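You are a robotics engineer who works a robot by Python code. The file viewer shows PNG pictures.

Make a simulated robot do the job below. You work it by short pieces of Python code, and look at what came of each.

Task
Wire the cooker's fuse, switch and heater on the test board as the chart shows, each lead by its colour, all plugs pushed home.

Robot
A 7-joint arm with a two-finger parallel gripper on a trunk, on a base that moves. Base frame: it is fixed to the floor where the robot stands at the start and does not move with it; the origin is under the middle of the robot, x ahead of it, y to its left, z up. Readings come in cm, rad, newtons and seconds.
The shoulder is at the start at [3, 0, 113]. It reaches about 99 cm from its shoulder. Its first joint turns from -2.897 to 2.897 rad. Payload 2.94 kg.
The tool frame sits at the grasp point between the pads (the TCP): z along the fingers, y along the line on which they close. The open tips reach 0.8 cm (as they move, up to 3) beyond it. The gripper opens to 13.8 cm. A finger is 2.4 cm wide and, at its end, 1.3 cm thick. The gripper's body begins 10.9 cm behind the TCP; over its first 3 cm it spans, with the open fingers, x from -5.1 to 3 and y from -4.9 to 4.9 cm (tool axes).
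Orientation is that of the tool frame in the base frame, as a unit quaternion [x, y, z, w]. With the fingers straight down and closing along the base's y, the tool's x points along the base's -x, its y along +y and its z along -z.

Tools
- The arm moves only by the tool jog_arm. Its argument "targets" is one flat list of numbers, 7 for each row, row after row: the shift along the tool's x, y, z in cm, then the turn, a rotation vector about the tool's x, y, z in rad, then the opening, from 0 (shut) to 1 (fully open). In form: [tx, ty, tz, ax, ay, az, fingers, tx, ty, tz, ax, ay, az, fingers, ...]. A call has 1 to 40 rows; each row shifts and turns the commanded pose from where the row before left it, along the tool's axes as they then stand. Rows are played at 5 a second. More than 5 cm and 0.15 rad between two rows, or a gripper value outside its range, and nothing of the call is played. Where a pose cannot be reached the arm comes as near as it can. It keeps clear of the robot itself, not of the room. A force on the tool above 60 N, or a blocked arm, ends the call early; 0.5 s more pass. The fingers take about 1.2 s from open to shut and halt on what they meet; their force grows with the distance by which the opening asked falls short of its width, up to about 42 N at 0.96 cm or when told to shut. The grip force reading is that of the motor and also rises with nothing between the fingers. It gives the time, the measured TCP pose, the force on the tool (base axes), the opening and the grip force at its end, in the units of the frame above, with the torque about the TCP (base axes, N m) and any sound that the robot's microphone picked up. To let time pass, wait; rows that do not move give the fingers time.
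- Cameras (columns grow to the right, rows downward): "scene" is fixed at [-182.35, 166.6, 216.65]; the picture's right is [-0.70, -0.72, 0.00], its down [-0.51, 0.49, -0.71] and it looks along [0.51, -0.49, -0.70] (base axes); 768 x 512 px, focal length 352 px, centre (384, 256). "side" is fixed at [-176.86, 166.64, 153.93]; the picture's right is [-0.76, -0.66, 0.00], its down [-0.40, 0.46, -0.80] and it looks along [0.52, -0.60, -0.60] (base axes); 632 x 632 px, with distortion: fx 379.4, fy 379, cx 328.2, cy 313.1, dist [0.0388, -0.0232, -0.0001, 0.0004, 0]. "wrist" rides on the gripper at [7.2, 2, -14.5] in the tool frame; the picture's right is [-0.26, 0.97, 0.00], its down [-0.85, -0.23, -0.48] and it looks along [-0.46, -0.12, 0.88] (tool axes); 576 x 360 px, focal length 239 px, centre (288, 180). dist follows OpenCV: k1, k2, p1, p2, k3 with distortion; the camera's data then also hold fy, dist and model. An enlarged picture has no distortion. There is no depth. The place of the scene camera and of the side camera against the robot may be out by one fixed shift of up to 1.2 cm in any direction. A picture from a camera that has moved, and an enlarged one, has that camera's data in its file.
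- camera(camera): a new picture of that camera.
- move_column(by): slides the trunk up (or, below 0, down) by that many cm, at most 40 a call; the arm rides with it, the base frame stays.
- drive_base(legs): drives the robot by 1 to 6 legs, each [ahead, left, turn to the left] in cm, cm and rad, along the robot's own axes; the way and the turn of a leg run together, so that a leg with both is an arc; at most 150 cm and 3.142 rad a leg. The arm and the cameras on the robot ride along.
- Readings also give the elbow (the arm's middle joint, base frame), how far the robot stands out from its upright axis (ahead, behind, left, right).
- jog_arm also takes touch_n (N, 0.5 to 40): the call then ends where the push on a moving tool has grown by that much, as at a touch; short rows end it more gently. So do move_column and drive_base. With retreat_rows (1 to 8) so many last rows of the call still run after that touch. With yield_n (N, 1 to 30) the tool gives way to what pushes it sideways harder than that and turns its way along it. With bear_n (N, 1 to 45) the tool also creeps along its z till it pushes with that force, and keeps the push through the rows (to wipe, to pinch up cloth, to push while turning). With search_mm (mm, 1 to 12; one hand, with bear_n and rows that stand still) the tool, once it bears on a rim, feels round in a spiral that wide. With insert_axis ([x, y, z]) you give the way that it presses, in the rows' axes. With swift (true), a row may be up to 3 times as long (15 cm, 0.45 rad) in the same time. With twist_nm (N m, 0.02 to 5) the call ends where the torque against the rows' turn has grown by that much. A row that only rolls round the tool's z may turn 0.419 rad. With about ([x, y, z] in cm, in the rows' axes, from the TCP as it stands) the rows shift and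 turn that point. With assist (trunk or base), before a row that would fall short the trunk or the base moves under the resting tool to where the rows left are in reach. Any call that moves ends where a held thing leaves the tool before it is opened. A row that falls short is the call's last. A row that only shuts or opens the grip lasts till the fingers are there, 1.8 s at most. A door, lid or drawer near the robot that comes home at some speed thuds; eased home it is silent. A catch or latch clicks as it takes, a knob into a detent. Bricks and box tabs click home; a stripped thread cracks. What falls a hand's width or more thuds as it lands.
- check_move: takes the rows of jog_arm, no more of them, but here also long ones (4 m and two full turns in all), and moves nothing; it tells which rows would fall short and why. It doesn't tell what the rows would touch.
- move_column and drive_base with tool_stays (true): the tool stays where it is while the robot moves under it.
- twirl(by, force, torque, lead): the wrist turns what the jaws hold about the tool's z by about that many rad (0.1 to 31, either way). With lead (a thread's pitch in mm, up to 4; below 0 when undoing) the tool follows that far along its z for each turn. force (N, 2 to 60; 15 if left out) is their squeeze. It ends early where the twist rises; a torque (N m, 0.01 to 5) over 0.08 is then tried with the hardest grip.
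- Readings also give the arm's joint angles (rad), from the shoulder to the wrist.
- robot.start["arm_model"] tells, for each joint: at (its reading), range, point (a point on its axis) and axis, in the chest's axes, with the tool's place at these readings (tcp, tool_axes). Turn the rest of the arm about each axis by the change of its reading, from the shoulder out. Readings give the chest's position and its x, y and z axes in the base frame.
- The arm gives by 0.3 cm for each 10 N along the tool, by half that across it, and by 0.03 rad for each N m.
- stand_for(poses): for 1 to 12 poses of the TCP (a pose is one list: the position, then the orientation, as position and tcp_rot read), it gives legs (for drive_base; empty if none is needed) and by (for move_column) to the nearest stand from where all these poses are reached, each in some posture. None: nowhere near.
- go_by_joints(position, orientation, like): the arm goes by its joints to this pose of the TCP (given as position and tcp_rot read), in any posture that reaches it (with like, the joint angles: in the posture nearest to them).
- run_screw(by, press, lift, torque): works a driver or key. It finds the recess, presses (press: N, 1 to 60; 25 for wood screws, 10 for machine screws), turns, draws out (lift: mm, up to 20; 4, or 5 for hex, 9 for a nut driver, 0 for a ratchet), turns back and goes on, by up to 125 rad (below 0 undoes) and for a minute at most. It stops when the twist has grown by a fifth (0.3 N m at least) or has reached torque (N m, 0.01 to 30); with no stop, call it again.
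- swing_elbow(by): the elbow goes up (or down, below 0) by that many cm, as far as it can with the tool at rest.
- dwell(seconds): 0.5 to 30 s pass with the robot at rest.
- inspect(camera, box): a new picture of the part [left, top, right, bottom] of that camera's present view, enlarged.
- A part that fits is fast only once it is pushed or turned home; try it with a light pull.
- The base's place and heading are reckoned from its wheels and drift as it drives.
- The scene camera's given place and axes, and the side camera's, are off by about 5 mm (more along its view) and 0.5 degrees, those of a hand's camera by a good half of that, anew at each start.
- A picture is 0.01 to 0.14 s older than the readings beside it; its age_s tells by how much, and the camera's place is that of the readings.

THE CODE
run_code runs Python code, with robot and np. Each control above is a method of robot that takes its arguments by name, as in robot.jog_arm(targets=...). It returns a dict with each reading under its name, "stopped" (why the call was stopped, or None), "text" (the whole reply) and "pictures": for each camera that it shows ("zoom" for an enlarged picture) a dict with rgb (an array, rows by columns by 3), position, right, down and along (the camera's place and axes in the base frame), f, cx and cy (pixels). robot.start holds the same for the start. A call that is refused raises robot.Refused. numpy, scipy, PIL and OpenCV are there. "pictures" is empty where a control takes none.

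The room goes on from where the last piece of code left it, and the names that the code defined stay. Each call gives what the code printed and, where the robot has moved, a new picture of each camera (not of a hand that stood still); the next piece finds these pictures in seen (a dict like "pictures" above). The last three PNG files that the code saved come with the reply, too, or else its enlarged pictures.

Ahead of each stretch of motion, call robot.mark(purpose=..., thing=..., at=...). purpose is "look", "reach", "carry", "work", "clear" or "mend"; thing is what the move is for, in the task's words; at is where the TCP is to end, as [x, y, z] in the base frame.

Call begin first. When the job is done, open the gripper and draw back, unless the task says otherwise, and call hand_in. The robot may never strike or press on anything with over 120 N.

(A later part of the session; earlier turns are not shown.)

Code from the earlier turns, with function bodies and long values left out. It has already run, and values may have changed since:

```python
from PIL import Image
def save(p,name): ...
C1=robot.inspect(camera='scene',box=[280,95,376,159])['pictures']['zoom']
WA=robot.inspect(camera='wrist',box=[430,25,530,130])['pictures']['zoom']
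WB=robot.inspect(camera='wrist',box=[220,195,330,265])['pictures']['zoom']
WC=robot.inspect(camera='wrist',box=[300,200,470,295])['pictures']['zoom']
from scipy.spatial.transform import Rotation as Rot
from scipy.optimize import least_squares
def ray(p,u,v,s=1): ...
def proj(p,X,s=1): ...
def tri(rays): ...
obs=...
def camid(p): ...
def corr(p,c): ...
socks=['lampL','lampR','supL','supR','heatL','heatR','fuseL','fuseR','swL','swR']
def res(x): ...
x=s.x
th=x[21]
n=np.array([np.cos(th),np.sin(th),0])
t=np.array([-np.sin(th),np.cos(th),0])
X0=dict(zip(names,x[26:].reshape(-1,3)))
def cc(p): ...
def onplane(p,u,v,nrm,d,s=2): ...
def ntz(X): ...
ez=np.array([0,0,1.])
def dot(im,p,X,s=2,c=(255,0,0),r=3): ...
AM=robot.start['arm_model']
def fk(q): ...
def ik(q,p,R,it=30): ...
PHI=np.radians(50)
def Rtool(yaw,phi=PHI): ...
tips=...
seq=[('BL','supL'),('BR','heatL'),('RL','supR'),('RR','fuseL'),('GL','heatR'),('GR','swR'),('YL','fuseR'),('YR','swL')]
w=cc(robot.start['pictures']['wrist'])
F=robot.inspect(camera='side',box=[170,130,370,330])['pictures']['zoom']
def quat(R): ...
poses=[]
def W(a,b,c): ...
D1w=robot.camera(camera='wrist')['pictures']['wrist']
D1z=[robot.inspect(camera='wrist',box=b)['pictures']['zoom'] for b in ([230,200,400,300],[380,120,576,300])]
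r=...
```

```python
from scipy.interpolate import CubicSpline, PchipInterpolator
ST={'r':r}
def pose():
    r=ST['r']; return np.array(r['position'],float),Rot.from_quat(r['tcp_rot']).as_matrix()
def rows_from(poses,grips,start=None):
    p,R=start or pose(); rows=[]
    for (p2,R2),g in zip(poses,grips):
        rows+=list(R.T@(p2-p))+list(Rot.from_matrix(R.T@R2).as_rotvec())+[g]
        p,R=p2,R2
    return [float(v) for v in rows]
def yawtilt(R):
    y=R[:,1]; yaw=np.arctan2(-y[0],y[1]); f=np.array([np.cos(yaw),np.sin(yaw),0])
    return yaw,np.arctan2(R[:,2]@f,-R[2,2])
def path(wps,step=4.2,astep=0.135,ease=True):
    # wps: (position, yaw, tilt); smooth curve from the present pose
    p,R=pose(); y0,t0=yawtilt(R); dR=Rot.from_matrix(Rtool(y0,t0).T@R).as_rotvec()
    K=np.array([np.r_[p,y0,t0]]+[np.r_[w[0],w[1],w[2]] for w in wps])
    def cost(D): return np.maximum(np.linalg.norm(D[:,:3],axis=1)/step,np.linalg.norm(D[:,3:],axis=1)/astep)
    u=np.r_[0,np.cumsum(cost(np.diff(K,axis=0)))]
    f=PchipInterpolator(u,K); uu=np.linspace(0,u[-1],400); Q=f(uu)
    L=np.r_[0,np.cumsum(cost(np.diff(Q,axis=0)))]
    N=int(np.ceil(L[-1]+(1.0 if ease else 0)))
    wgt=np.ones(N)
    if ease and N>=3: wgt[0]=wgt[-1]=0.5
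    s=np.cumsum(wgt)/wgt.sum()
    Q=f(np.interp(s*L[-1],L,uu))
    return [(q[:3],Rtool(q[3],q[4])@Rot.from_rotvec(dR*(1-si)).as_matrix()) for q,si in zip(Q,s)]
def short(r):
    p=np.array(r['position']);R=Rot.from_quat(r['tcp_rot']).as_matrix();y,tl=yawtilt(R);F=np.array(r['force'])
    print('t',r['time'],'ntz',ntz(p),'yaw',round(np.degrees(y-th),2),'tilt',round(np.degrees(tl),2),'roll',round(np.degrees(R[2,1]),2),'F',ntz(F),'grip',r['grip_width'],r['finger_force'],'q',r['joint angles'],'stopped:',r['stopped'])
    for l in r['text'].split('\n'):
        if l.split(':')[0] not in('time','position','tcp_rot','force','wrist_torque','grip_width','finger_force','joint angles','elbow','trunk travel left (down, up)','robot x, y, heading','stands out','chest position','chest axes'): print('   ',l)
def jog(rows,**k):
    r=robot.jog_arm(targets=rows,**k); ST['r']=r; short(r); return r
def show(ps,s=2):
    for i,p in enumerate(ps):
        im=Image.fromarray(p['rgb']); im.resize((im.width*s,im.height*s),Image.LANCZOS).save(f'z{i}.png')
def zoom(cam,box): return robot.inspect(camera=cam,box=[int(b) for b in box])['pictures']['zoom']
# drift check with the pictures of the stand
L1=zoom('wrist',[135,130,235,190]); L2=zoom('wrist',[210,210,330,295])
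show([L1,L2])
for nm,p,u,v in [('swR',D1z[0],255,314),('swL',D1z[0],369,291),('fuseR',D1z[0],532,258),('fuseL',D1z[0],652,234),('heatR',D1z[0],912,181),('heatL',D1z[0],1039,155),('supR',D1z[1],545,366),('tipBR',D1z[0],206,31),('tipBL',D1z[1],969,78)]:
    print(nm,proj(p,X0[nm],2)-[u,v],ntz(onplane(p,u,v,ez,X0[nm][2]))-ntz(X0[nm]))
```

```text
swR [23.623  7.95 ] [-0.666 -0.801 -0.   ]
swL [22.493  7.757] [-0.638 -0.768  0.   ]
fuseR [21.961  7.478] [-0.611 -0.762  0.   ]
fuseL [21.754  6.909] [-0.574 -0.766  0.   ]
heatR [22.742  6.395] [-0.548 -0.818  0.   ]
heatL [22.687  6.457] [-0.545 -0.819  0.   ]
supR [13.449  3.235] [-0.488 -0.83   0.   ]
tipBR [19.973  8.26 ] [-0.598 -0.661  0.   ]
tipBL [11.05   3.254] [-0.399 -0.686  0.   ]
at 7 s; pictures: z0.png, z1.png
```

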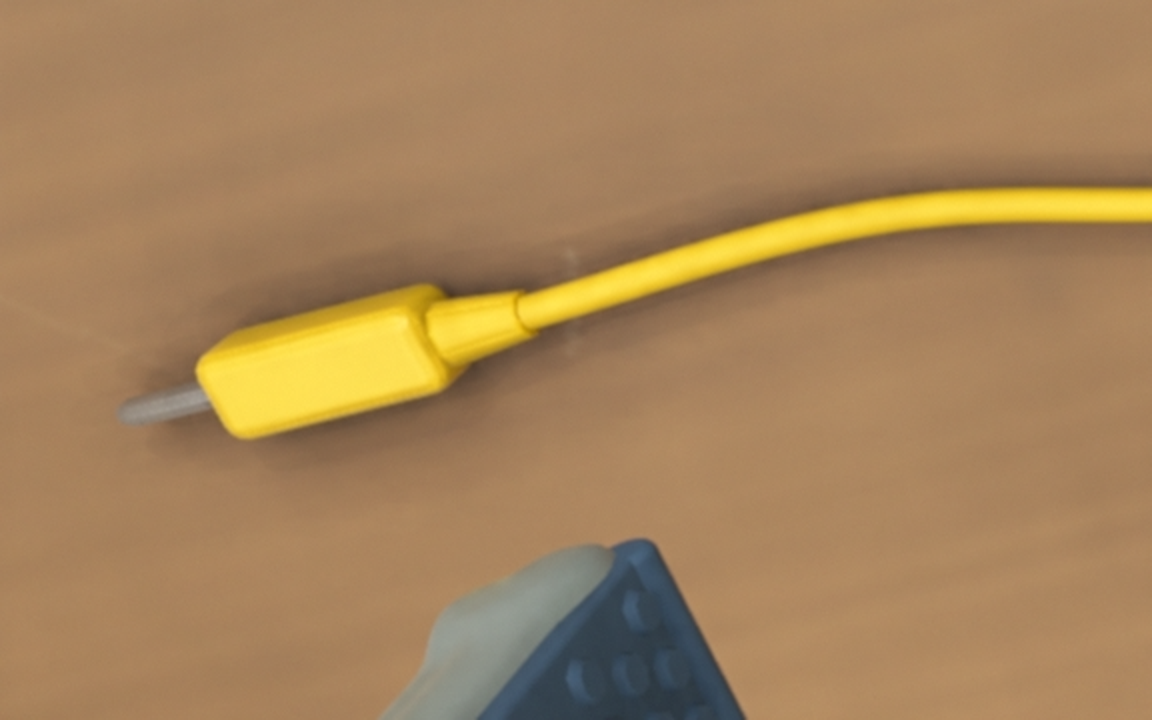

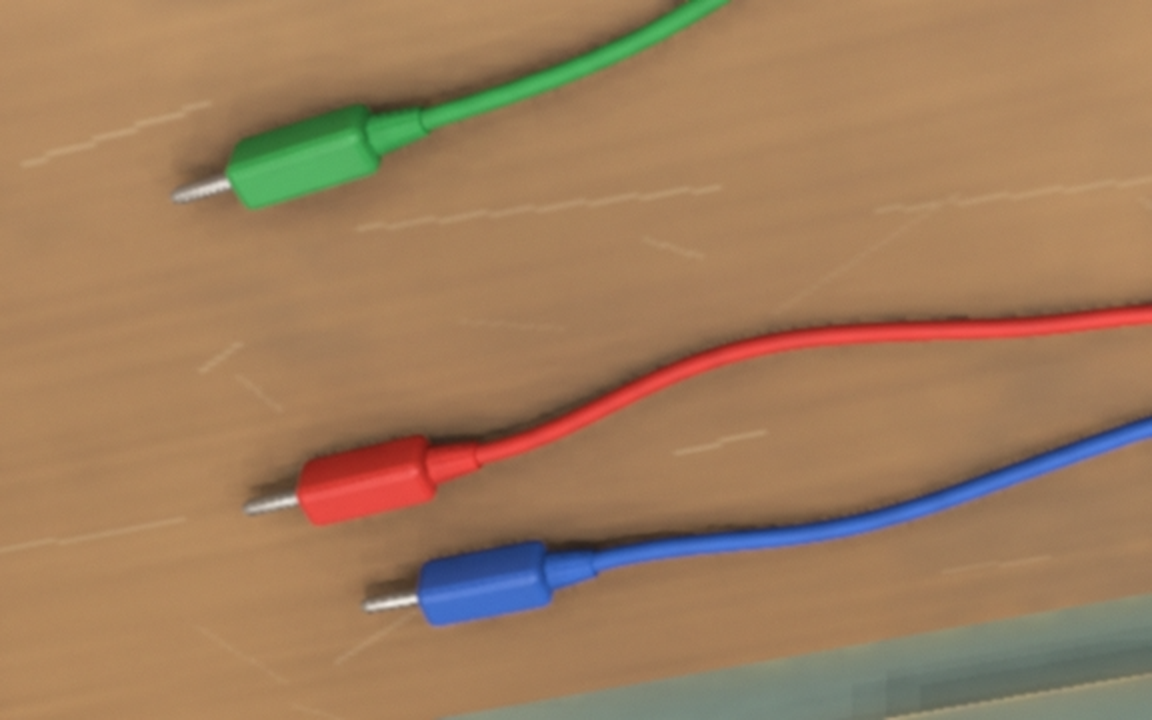

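```python
PRE={id(WA),id(WB),id(WC)}
def add(k,p,u,v): obs.setdefault(k,[]).append((p,u,v))
for nm,p,u,v in [('swR',D1z[0],255,314),('swL',D1z[0],369,291),('fuseR',D1z[0],532,258),('fuseL',D1z[0],652,234),('heatR',D1z[0],912,181),('heatL',D1z[0],1039,155),('supR',D1z[1],545,366),('tipBR',D1z[0],206,31),('tipBL',D1z[1],969,78),
  ('cornerR',D1z[0],179,238),('tipYR',L1,119,414),('tipGR',L2,173,198),('tipRR',L2,246,510),('tipBR',L2,364,606),('tipGR',WB,567,411),('tipGR',C1,1044,344),('tipYL',D1w,1055,62),('tipGL',D1w,1096,116),('tipRL',D1w,1058,230)]: add(nm,p,u,v)
def corrw(p,c):
    B=np.stack([p['right'],p['down'],p['along']],1); U,_,Vt=np.linalg.svd(B); B=U@Vt
    q=dict(p); q['position']=np.array(p['position'])+B@c[:3]
    B=B@Rot.from_rotvec(c[3:]).as_matrix()
    q['right'],q['down'],q['along']=B.T
    return q
def corrodo(p,o):
    R=Rot.from_rotvec([0,0,o[2]]).as_matrix(); q=dict(p)
    q['position']=R@p['position']+[o[0],o[1],o[3]]
    for k in('right','down','along'): q[k]=R@p[k]
    return q
def corrected(p,x):
    c=camid(p)
    if c=='wrist':
        q=corrw(p,x[12:18]); return corrodo(q,x[26:30]) if id(p) in PRE else q
    cs=(x[0:6] if c=='scene' else x[6:12]).copy(); cs[:3]+=x[18:21]
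    return corrodo(corr(p,cs),x[26:30])
XB=np.r_[np.zeros(21),x[21:26],0,0,0,0]
extra=[]
def BA(verbose=True):
    global XB,X0,th,n,t,DN,ZS,ZT
    names=list(obs); pics={id(p):p for o in obs.values() for p,_,_ in o}
    def res(x):
        cp={i:corrected(p,x) for i,p in pics.items()}
        th,dn,zs,zt,lean=x[21:26]
        X=dict(zip(names,x[30:].reshape(-1,3)))
        r=[x[0:3]/0.5,x[3:6]/0.007,x[6:9]/0.5,x[9:12]/0.007,x[12:15]/0.2,x[15:18]/0.004,x[18:21]/0.7,x[26:30]/[1,1,.01,.1],lean/0.001]
        for k,o in obs.items():
            for p,u,v in o:
                q=cp[id(p)]; sig=np.hypot(1.5,0.03*2*q['f']/np.linalg.norm(X[k]-q['position'])) if camid(p)=='wrist' else 1.5
                r.append((proj(q,X[k],2)-[u,v])/sig)
        nn=np.array([np.cos(th),np.sin(th),lean])
        for k in socks: r.append([(X[k]@nn-dn)/0.02,(X[k][2]-zs)/0.01])
        for k in names:
            if k.startswith('corner'): r.append([(X[k]@nn-dn)/0.1])
            if k.startswith('tip'): r.append([(X[k][2]-zt)/0.03])
        r.append([(X['cornerL'][2]-X['cornerR'][2])/0.05,(X['cornerL'][2]-X['tabcorner'][2])/0.1,(X['cornerTL'][2]-X['cornerTR'][2])/0.05])
        for e in extra: r.append(e(x,X))
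        return np.concatenate([np.ravel(a) for a in r])
    x0=np.r_[XB,np.concatenate([X0.get(k,[70,-10,83]) for k in names])]
    s=least_squares(res,x0,x_scale='jac'); x=s.x; XB=x[:30].copy()
    X0=dict(zip(names,x[30:].reshape(-1,3)))
    th=x[21]; n=np.array([np.cos(th),np.sin(th),0]); t=np.array([-np.sin(th),np.cos(th),0]); DN,ZS,ZT=x[22],x[23],x[24]
    sd=np.sqrt(np.diag(np.linalg.inv(s.jac.T@s.jac)))
    print('cost',round(s.cost,1),'n res',len(s.fun),'wrist',x[12:15],x[15:18]*1000,'sd',sd[12:15],sd[15:18]*1000,'odo',x[26:30])
    print('th,dn,zs,zt,lean',x[21:26],sd[21:26])
    if verbose:
        for k in names: print(k,ntz(X0[k]))
def cc(p): return corrected(p,XB)
BA()
```

```text
cost 14.6 n res 213 wrist [ 0.036 -0.019 -0.021] [-0.613 -6.069 -0.356] sd [0.196 0.195 0.196] [1.724 1.695 2.103] odo [ 0.262 -1.084 -0.002 -0.082]
th,dn,zs,zt,lean [ 0.458 77.465 88.102 82.707  0.   ] [0.003 0.301 0.217 0.217 0.001]
tipYL [42.844 -1.864 82.713]
tipGL [49.004  3.164 82.707]
tipRL [60.534  1.671 82.711]
tipBL [66.977  3.06  82.704]
tipYR [ 42.069 -69.564  82.707]
tipRR [ 63.828 -65.926  82.705]
tipBR [ 67.192 -64.55   82.7  ]
supR [ 77.467 -23.771  88.102]
heatL [ 77.465 -33.943  88.102]
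heatR [ 77.464 -38.744  88.102]
fuseL [ 77.463 -48.895  88.103]
fuseR [ 77.464 -53.703  88.103]
cornerR [ 77.477 -69.128  82.232]
supL [ 77.462 -18.969  88.101]
swL [ 77.462 -60.373  88.102]
swR [ 77.465 -65.142  88.102]
lampL [77.463 -7.451 88.101]
lampR [ 77.465 -12.312  88.102]
cornerL [77.494 -3.462 82.228]
cornerTL [ 77.461  -3.482 110.972]
cornerTR [ 77.477 -69.181 110.977]
tabcorner [34.39   5.76  82.179]
tipGR [ 55.76  -64.167  82.704]
at 7 s; pictures: none, as the robot has not moved
```

```python
TAB=82.17; LT=2.95
def boxpts(x0,x1,y0,y1,z0,z1,d=0.8):
    g=np.stack(np.meshgrid(*[np.linspace(a,b,max(2,int((b-a)/d)+1)) for a,b in((x0,x1),(y0,y1),(z0,z1))],indexing='ij'),-1).reshape(-1,3); return g
GP={'fingers':boxpts(-1.2,1.2,-2.6,2.6,-1,LT,0.4),'knuckles':boxpts(-1.45,1.45,-3.4,3.4,-10.9,0.3,0.5),'body':boxpts(-5.1,3,-4.9,4.9,-18.5,-10.9),'cam':boxpts(5.5,9.5,0.3,3.7,-18,-14),'wrist':boxpts(-4.5,4.5,-4.5,4.5,-31,-18.5,1.2)}
def clear(poses):
    out={}
    tl=X0['lampL']@t/2+X0['lampR']@t/2; ts=X0['supL']@t/2+X0['supR']@t/2
    for p,R in poses:
        for k,g in GP.items():
            Q=(p+g@R.T)@np.stack([n,t,ez],1)
            def bx(lo,hi): return np.linalg.norm(np.maximum(np.maximum(lo-Q,Q-hi),0),axis=1).min()
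            d={'bulb':np.linalg.norm(Q-[DN-5.8,tl,98.1],axis=1).min()-2.35,'box':min(bx(np.array([DN-3.7,ts-4.2,93.6]),np.array([DN,ts+3.8,103.4])),bx(np.array([DN-4.4,ts-1.2,95.2]),np.array([DN,ts+1,98.3]))),'board':bx(np.array([DN,-69.2,80]),np.array([DN+3,-3.4,140])),'parts':bx(np.array([DN-2,-66,93.5]),np.array([DN,-28,110])),'table':Q[:,2].min()-TAB}
            for o,v in d.items():
                if v<out.get(o,(99,))[0]: out[o]=(round(float(v),2),k)
    return out
def grasp_pose(tip,yaw_plug,yaw_hand,back=3.1,h=0.12):
    G=np.array(tip,float)-back*np.array([np.cos(yaw_plug),np.sin(yaw_plug),0]); G[2]=TAB+h
    R=Rtool(yaw_hand); return G-R@np.array([1.2,0,LT]),R
def fv(yaw): return np.array([np.cos(yaw),np.sin(yaw),0])
yh=th+np.radians(68)
pg,Rg=grasp_pose(X0['tipBL'],th+np.radians(88.7),yh)
print(ntz(pg),clear([(pg,Rg)]))
pre=pg-2.5*fv(yh)+3.5*ez
ps=path([(W(55,-22,94.5),th+np.radians(42),np.radians(34)),(pre,yh,PHI)])
print(len(ps),clear(ps))
gr=np.maximum(np.linspace(1,-0.2,len(ps)),0.25)
rows=rows_from(ps,gr)
c=robot.check_move(targets=rows); print(c['text'])
```

```text
[66.349 -1.419 85.105] {'bulb': (1.04, 'body'), 'box': (8.03, 'body'), 'board': (7.74, 'knuckles'), 'parts': (13.91, 'wrist'), 'table': (0.12, 'fingers')}
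14 {'bulb': (1.55, 'body'), 'box': (8.03, 'body'), 'board': (8.46, 'knuckles'), 'parts': (13.76, 'body'), 'table': (3.62, 'fingers')}
every row is in reach
at 7 s; pictures: scene, wrist, side
```

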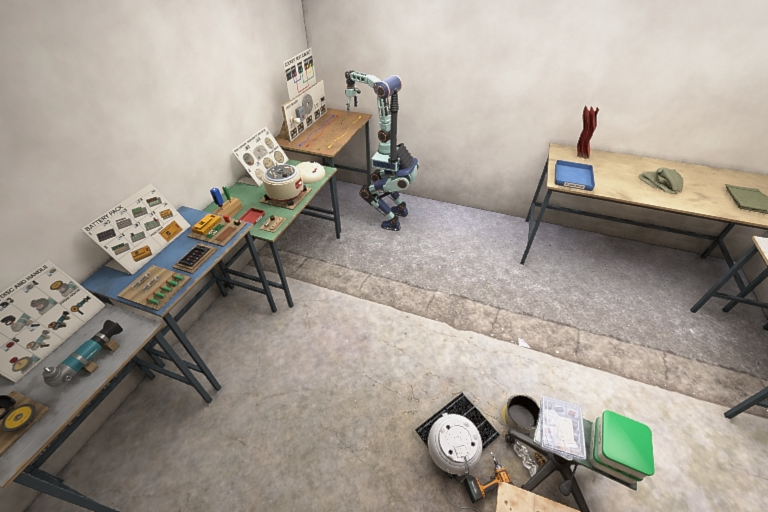

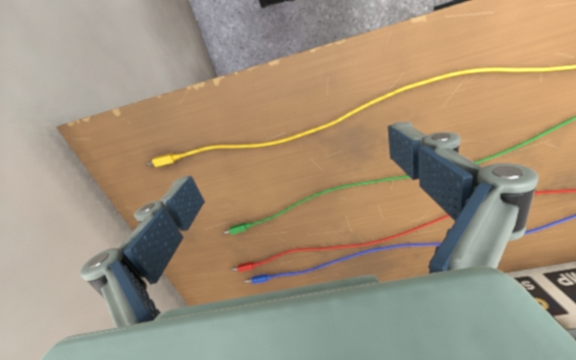

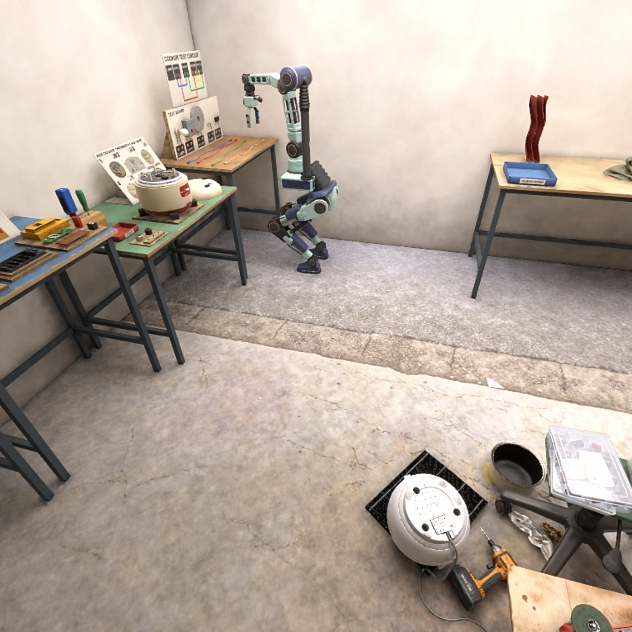

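```python
pre=pg-2.5*fv(yh)+3.5*ez-0.7*n
ps=path([(W(54,-22,94.5),th+np.radians(40),np.radians(34)),(pre,yh,PHI)])
print(len(ps),clear(ps))
gr=np.maximum(np.linspace(1,-0.2,len(ps)),0.25)
robot.mark(purpose='reach',thing='blue lead, left plug',at=[float(v) for v in pg])
r=jog(rows_from(ps,gr)); print(ntz(pre))
A1=zoom('wrist',[225,110,365,200]); A2=zoom('side',[165,105,235,175]); A3=robot.camera(camera='wrist')['pictures']['wrist']
show([A1,A2,A3])
```

```text
14 {'bulb': (2.2, 'body'), 'box': (8.68, 'body'), 'board': (9.16, 'knuckles'), 'parts': (14.36, 'body'), 'table': (3.62, 'fingers')}
t 10.4 ntz [64.648 -3.849 88.55 ] yaw 67.73 tilt 49.72 roll 0.12 F [-0.31  -0.628  0.2  ] grip 3.39 0.1 q [-0.003, 0.503, 0.253, 1.497, 0.846, 0.805, -1.482] stopped: None
    joints allow a turn about the tool's z of: [4.538, -2.793]
[64.712 -3.737 88.605]
at 10 s; pictures: scene, wrist, side, z0.png, z1.png, z2.png
```

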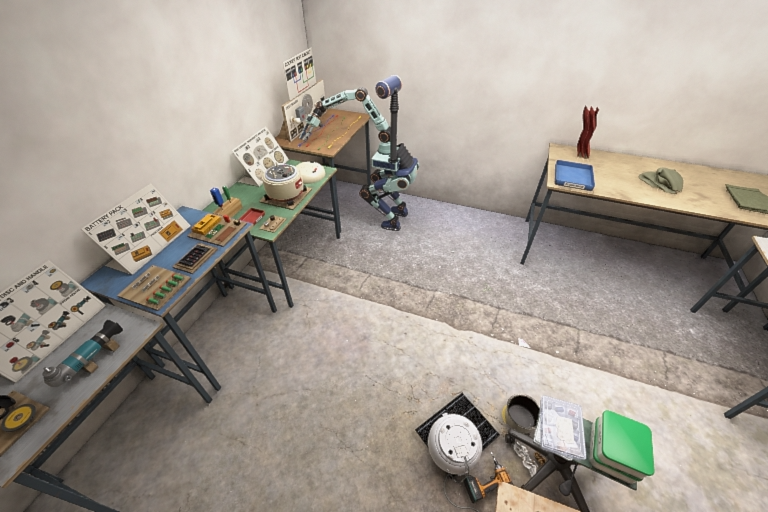

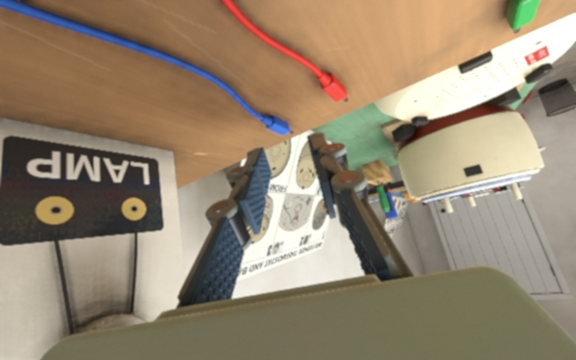

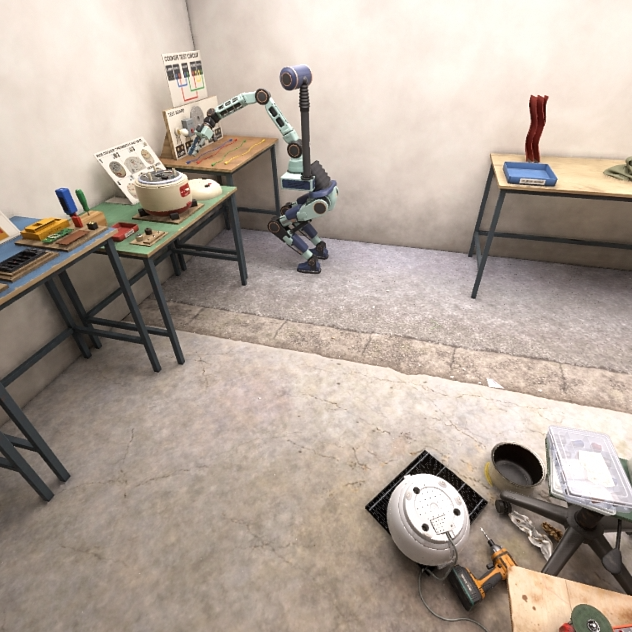

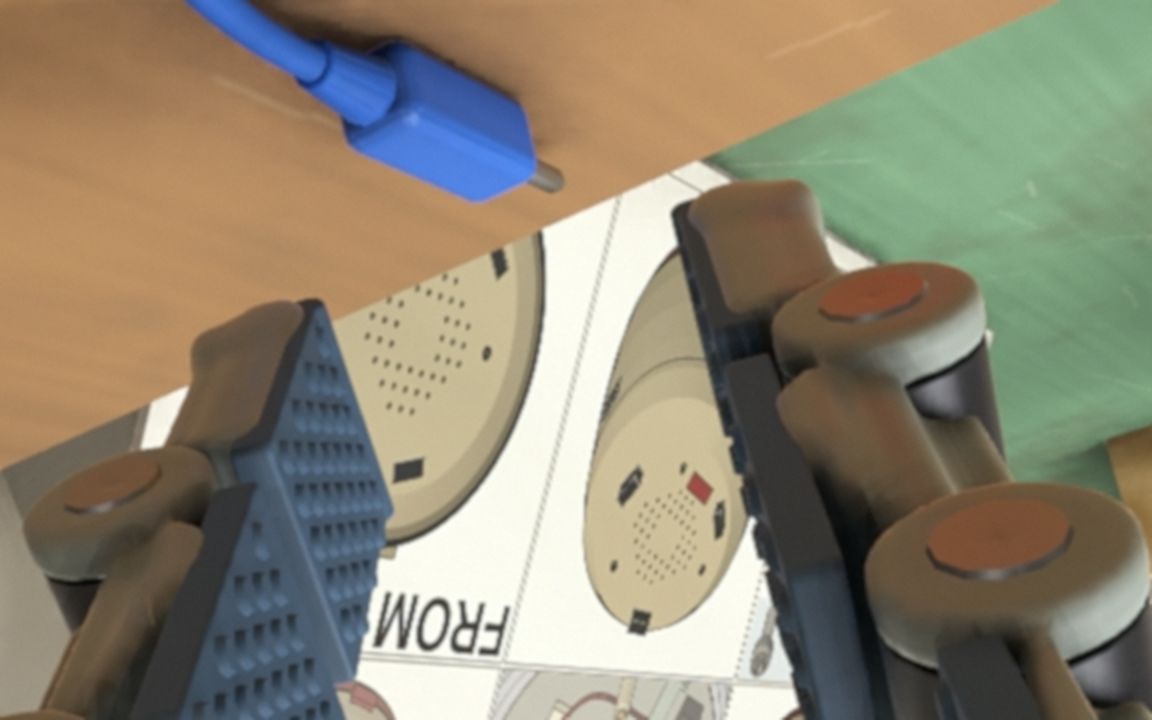

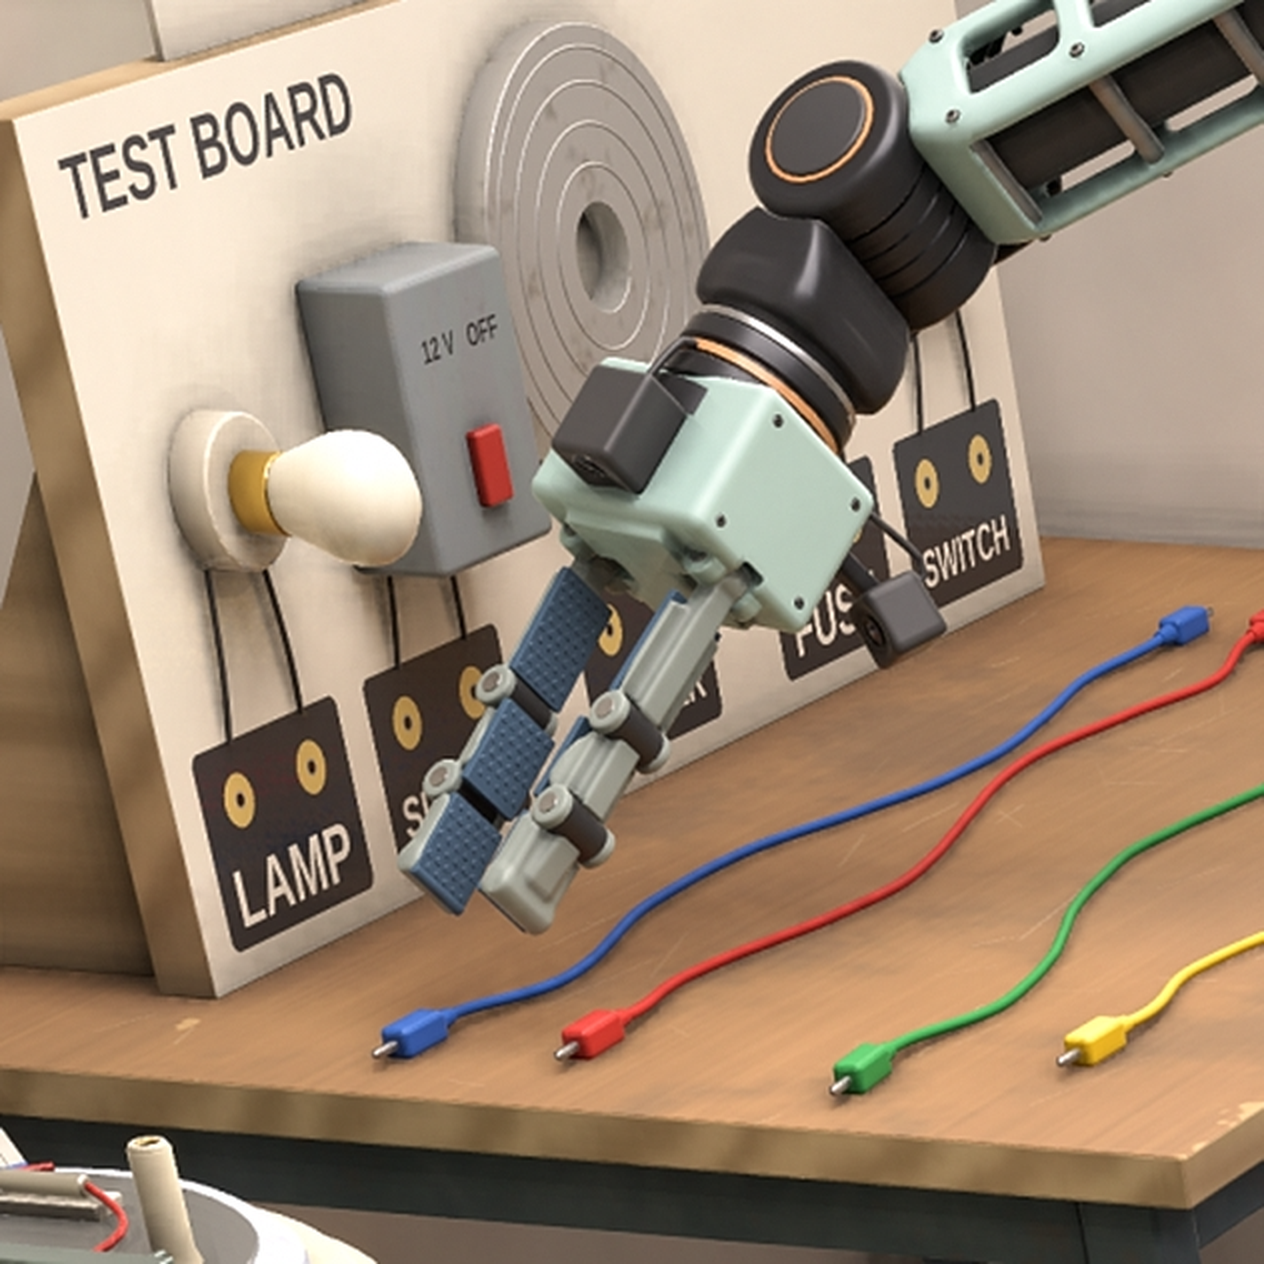

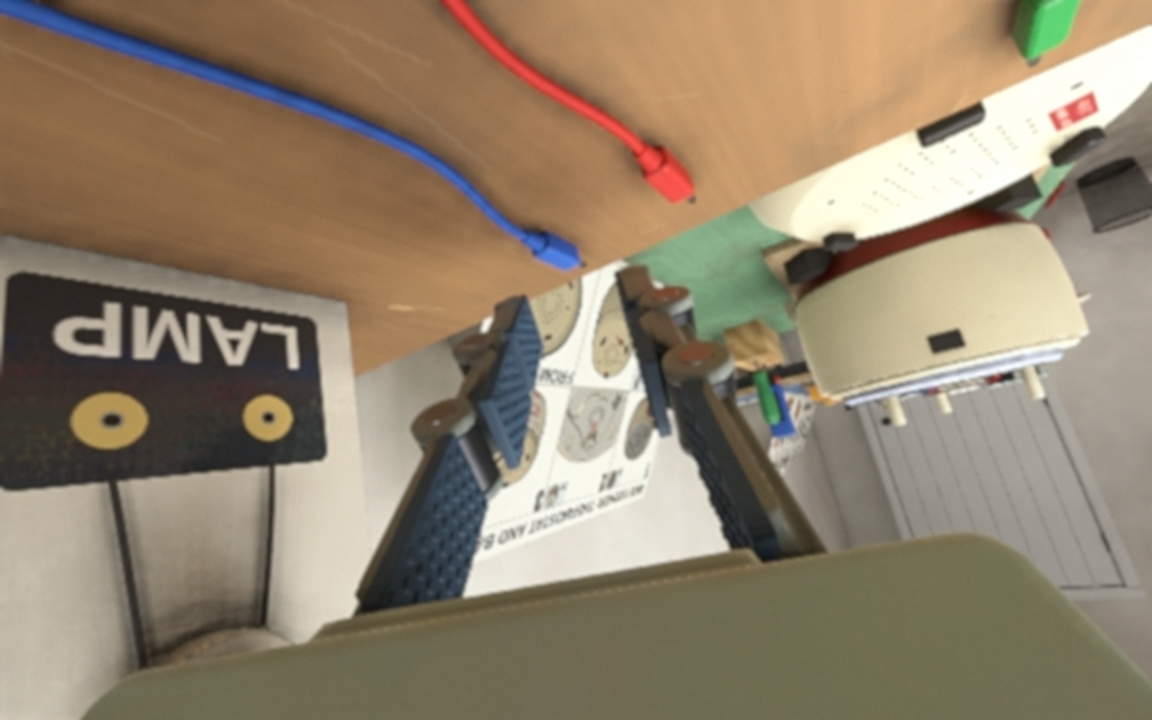

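```python
A4=zoom('wrist',[20,140,190,245]); A5=zoom('wrist',[300,55,400,115])
A6=zoom('side',[180,135,220,175])
show([A4,A5,A6])
pA,RA=pose()
def tool(X,ps=None):
    p,R=ps or pose(); return R.T@(X-p)
print(proj(cc(A1),X0['tipBL'],2),proj(cc(A3),X0['lampL'],2),proj(cc(A3),X0['lampR'],2),proj(cc(A3),X0['cornerL'],2))
for nm,(u,v),yy in [('w- +x',(322,298),-1.7),('w- -x',(392,515),-1.7),('w+ +x',(671,210),1.7)]:
    print(nm,tool(onplane(cc(A1),u,v,RA[:,1],RA[:,1]@pA+yy)))
for nm,(u,v),yy in [('s- +x',(461,915),-1.7),('s- -x',(409,868),-1.7),('s+ -x',(480,886),1.7)]:
    print(nm,tool(onplane(cc(A2),u,v,RA[:,1],RA[:,1]@pA+yy)))
```

```text
[561.732 199.496] [268.119 424.931] [106.68  429.719] [345.227 308.377]
w- +x [ 1.254 -1.7    3.449]
w- -x [-1.137 -1.7    3.244]
w+ +x [-2.816  1.7   15.509]
s- +x [ 1.393 -1.7    2.659]
s- -x [-1.214 -1.7    2.699]
s+ -x [-0.804  1.7    2.503]
at 10 s; pictures: z0.png, z1.png, z2.png
```

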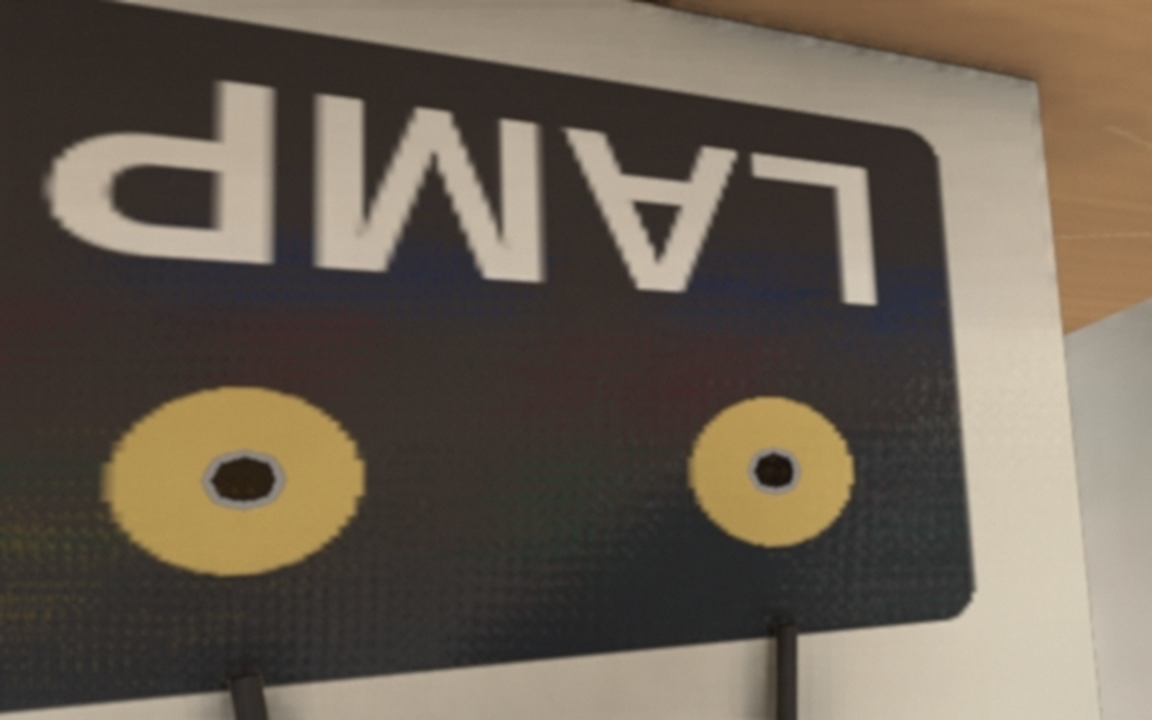

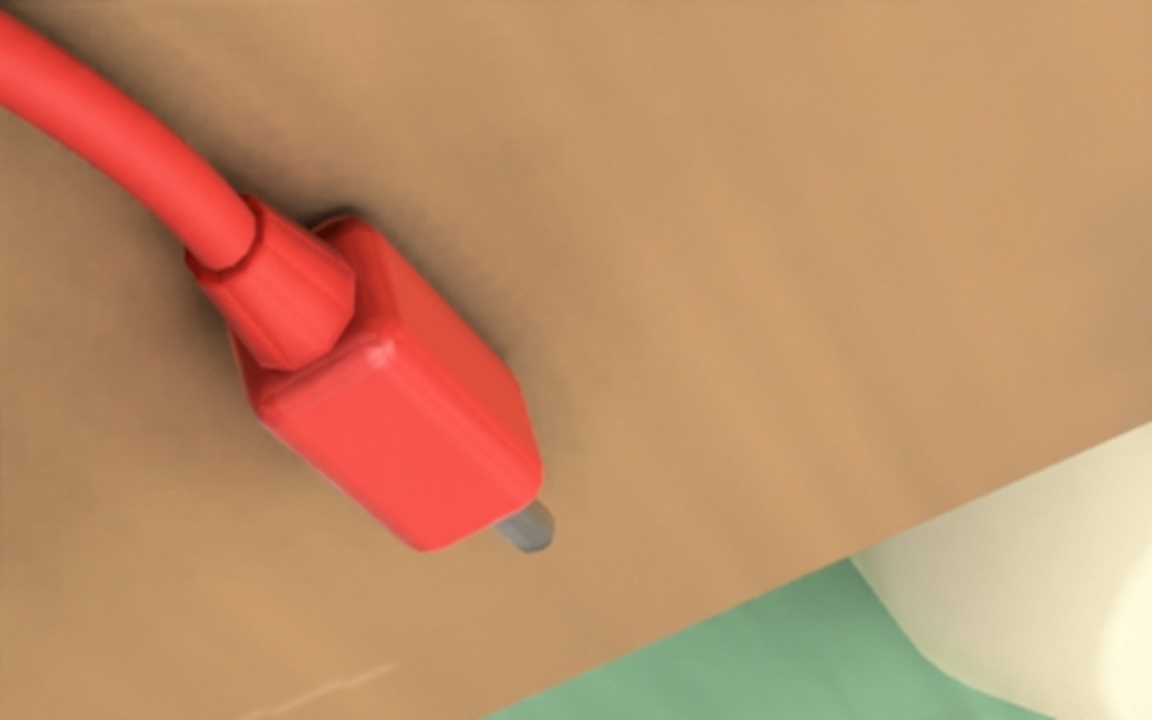

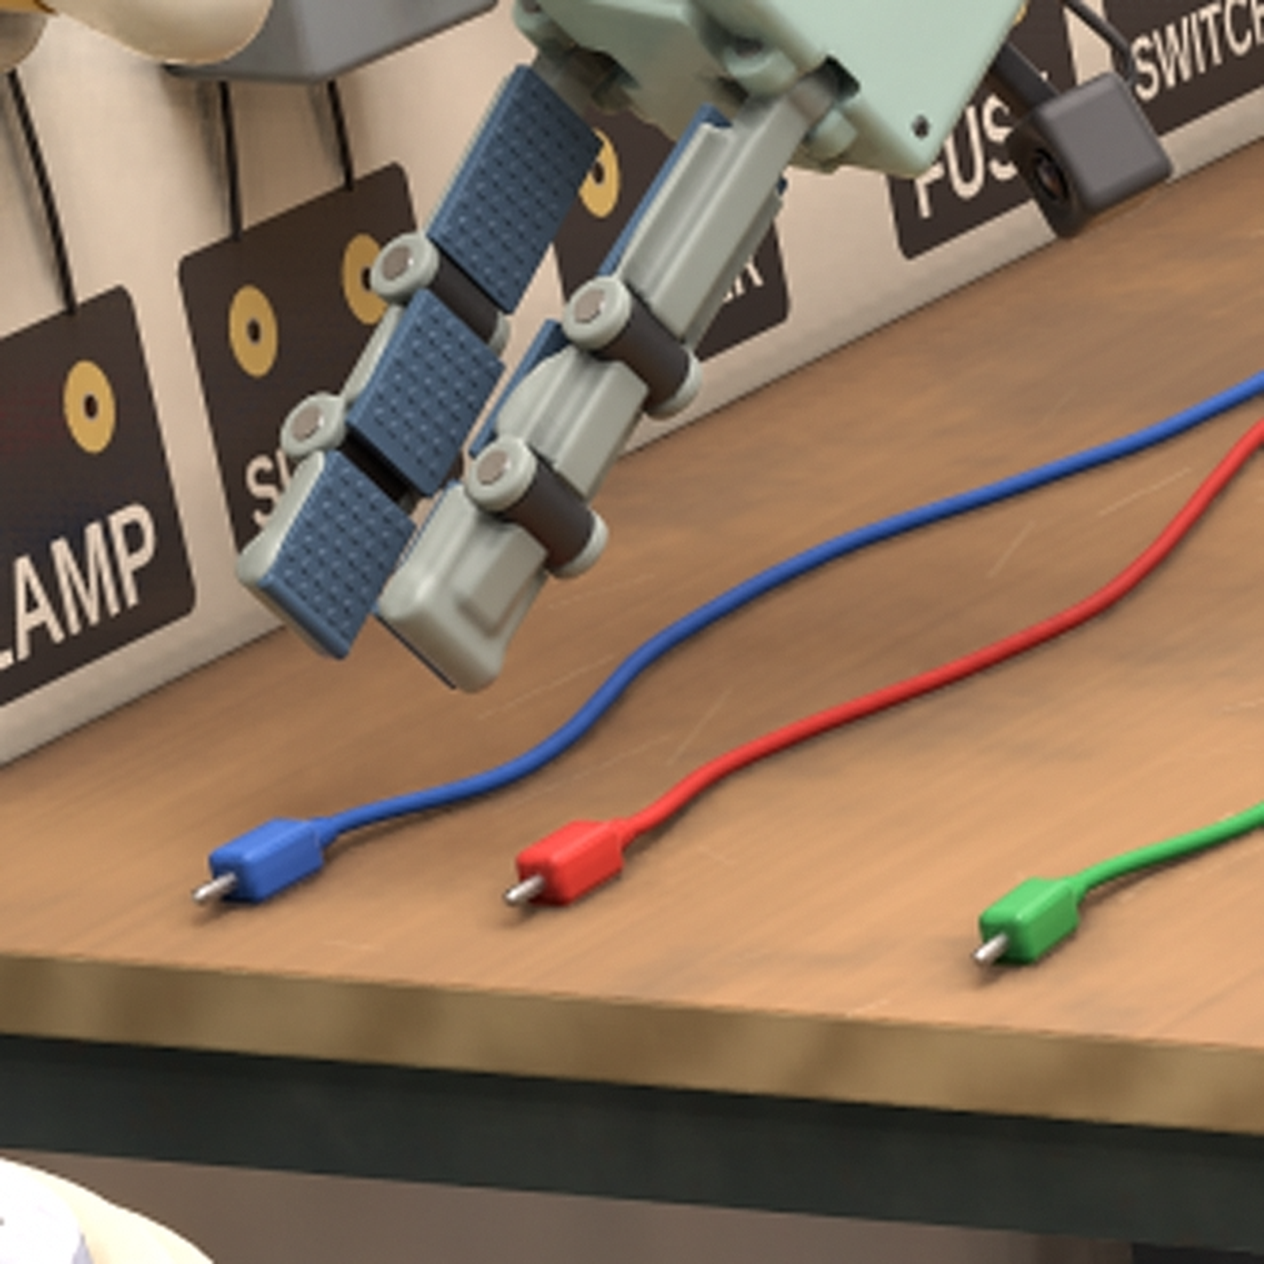

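```python
for nm,p,u,v in [('lampR',A4,244,480),('lampL',A4,774,470),('cornerL',A4,1035,81),('tipBL',A1,556,182),('tipRL',A5,538,535),
   ('fa',A1,322,298),('fb',A1,392,515),('fc',A1,671,210),('fa',A6,343,660),('fb',A6,256,586),('fc',A6,457,690)]: add(nm,p,u,v)
for k,v in {'fa':[1.15,-1.7,3],'fb':[-1.15,-1.7,3],'fc':[1.15,1.7,3]}.items(): X0[k]=pA+RA@np.array(v)
def ex1(x,X):
    a,b,c=[RA.T@(X[k]-pA) for k in('fa','fb','fc')]
    return np.array([(a[0]+b[0])/0.06,(a[0]-b[0]-2.3)/0.1,(a[0]-c[0])/0.04,(a[1]+c[1])/0.06,(a[1]-b[1])/0.03,(c[1]-a[1]-3.45)/0.15,(a[2]-b[2])/0.04,(a[2]-c[2])/0.04,(a[2]-2.9)/0.2])
extra=[ex1]
BA()
for k in('fa','fb','fc'): print(tool(X0[k]))
```

```text
cost 39.3 n res 244 wrist [-0.016  0.197 -0.058] [-1.551 -6.09  -2.427] sd [0.039 0.069 0.073] [1.211 1.16  0.992] odo [ 0.246 -0.948 -0.002 -0.082]
th,dn,zs,zt,lean [ 0.461 77.725 88.022 82.632  0.   ] [0.001 0.114 0.076 0.084 0.001]
tipYL [43.012 -1.976 82.645]
tipGL [49.197  3.06  82.634]
tipRL [60.768  1.545 82.626]
tipBL [67.203  2.947 82.619]
tipYR [ 42.151 -69.978  82.64 ]
tipRR [ 64.052 -66.346  82.631]
tipBR [ 67.418 -64.953  82.63 ]
supR [ 77.729 -23.982  88.023]
heatL [ 77.727 -34.197  88.023]
heatR [ 77.725 -39.02   88.022]
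fuseL [ 77.724 -49.222  88.023]
fuseR [ 77.725 -54.054  88.022]
cornerR [ 77.739 -69.579  82.122]
supL [ 77.723 -19.151  88.021]
swL [ 77.721 -60.758  88.022]
swR [ 77.725 -65.554  88.022]
lampL [77.725 -7.599 88.019]
lampR [ 77.719 -12.412  88.021]
cornerL [77.749 -3.59  82.11 ]
cornerTL [ 77.722  -3.529 110.983]
cornerTR [ 77.735 -69.551 110.986]
tabcorner [34.603  5.591 82.092]
tipGR [ 55.937 -64.562  82.631]
fa [66.81  -3.38  85.717]
fb [67.461 -1.87  87.569]
fc [63.497 -2.088 85.714]
[ 1.224 -1.761  2.931]
[-1.252 -1.782  2.989]
[1.278 1.795 2.885]
at 10 s; pictures: none, as the robot has not moved
```

```python
TAB=82.09; LT=2.93
pg,Rg=grasp_pose(X0['tipBL'],th+np.radians(88.7),yh,h=0.08)
print(ntz(pg),clear([(pg,Rg)]))
p,R=pose()
mid=pg+1.3*ez-0.3*fv(yh)
ps=[(p*0.5+mid*0.5+0.2*ez,Rg),(mid,Rg),(pg+0.6*ez,Rg),(pg+0.3*ez,Rg),(pg+0.12*ez,Rg),(pg,Rg)]
r=jog(rows_from(ps,[0.25]*len(ps)),touch_n=4)
B1=zoom('wrist',[225,110,365,200]); B2=zoom('side',[180,135,220,175])
show([B1,B2])
```

```text
[66.577 -1.516 84.973] {'bulb': (1.14, 'body'), 'box': (8.13, 'body'), 'board': (7.74, 'knuckles'), 'parts': (13.97, 'wrist'), 'table': (0.07, 'fingers')}
t 13.2 ntz [66.648 -1.617 84.99 ] yaw 68.0 tilt 50.04 roll -0.28 F [ 0.448 -0.446  0.6  ] grip 3.39 0.1 q [-0.037, 0.607, 0.272, 1.442, 0.848, 0.74, -1.508] stopped: None
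    joints allow a turn about the tool's z of: [4.712, -2.618]
at 13 s; pictures: scene, wrist, side, z0.png, z1.png
```

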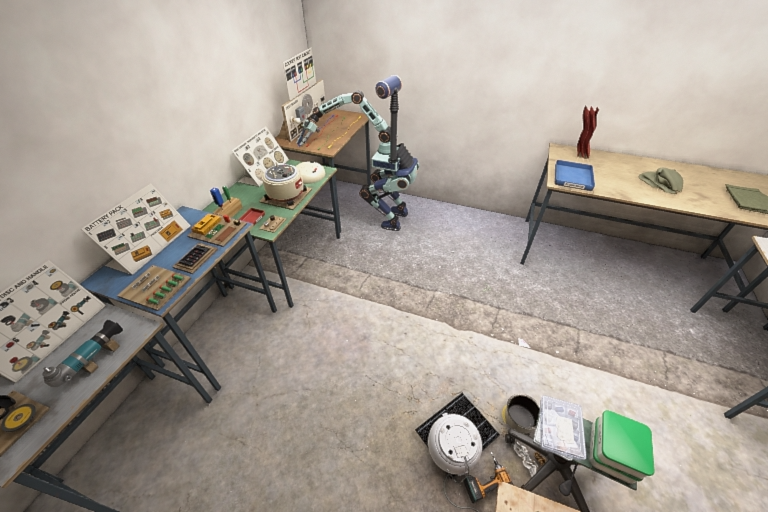

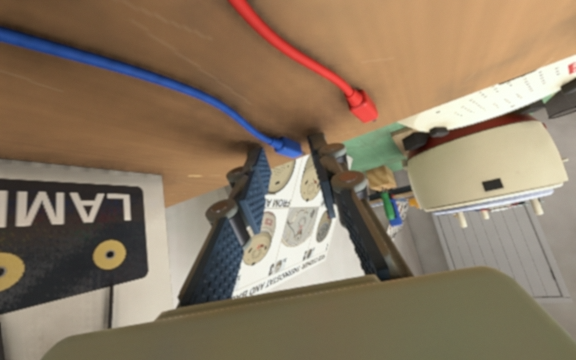

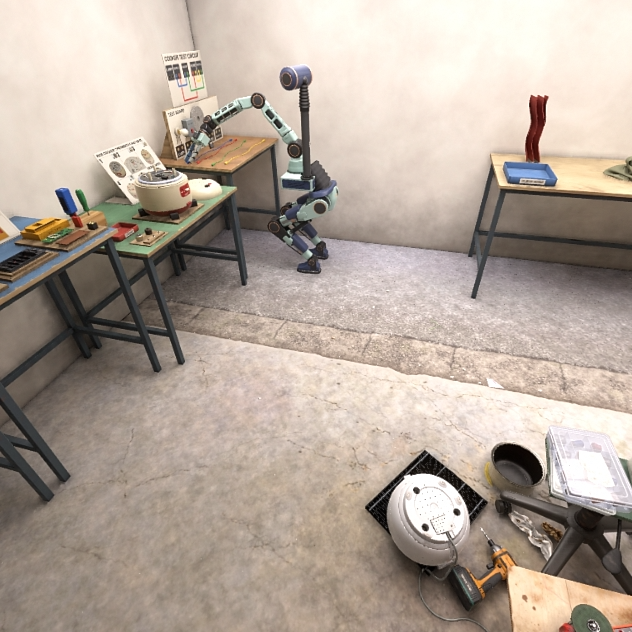

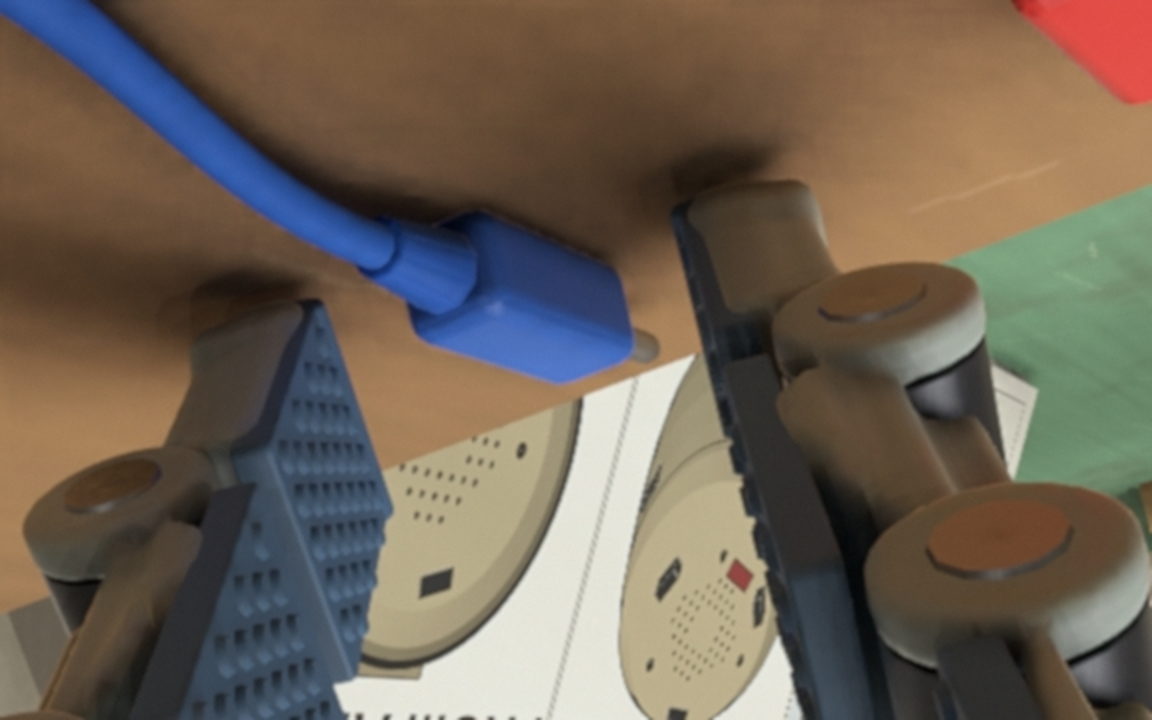

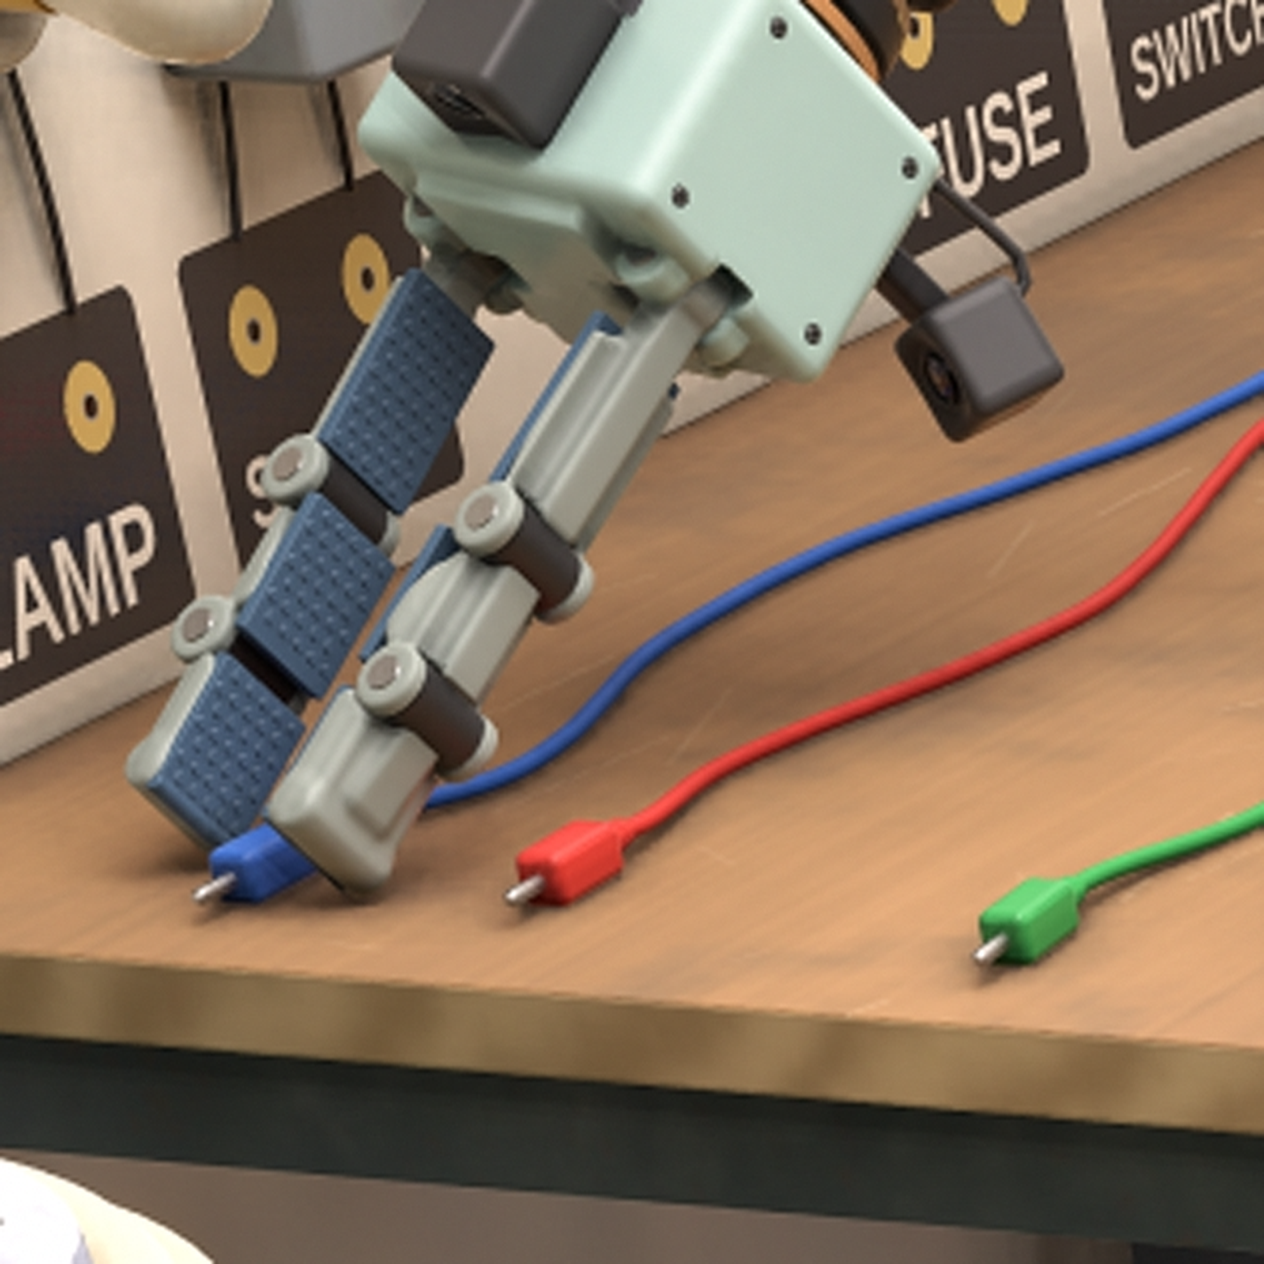

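```python
r=jog([0,0,0,0,0,0,0.12, 0,0,0,0,0,0,0.0, 0,0,0,0,0,0,0.0])
B3=zoom('wrist',[245,115,335,175]); B4=zoom('side',[180,135,220,175])
show([B3,B4]); PB3=pose()
```

```text
t 14.3 ntz [66.657 -1.621 85.01 ] yaw 68.11 tilt 50.15 roll -0.24 F [ 0.313 -0.044  0.   ] grip 1.13 42.1 q [-0.037, 0.607, 0.272, 1.44, 0.848, 0.74, -1.508] stopped: None
    mean force: [-0.01, -0.1, 0.33]
    joints allow a turn about the tool's z of: [4.712, -2.618]
at 14 s; pictures: scene, wrist, side, z0.png, z1.png
```

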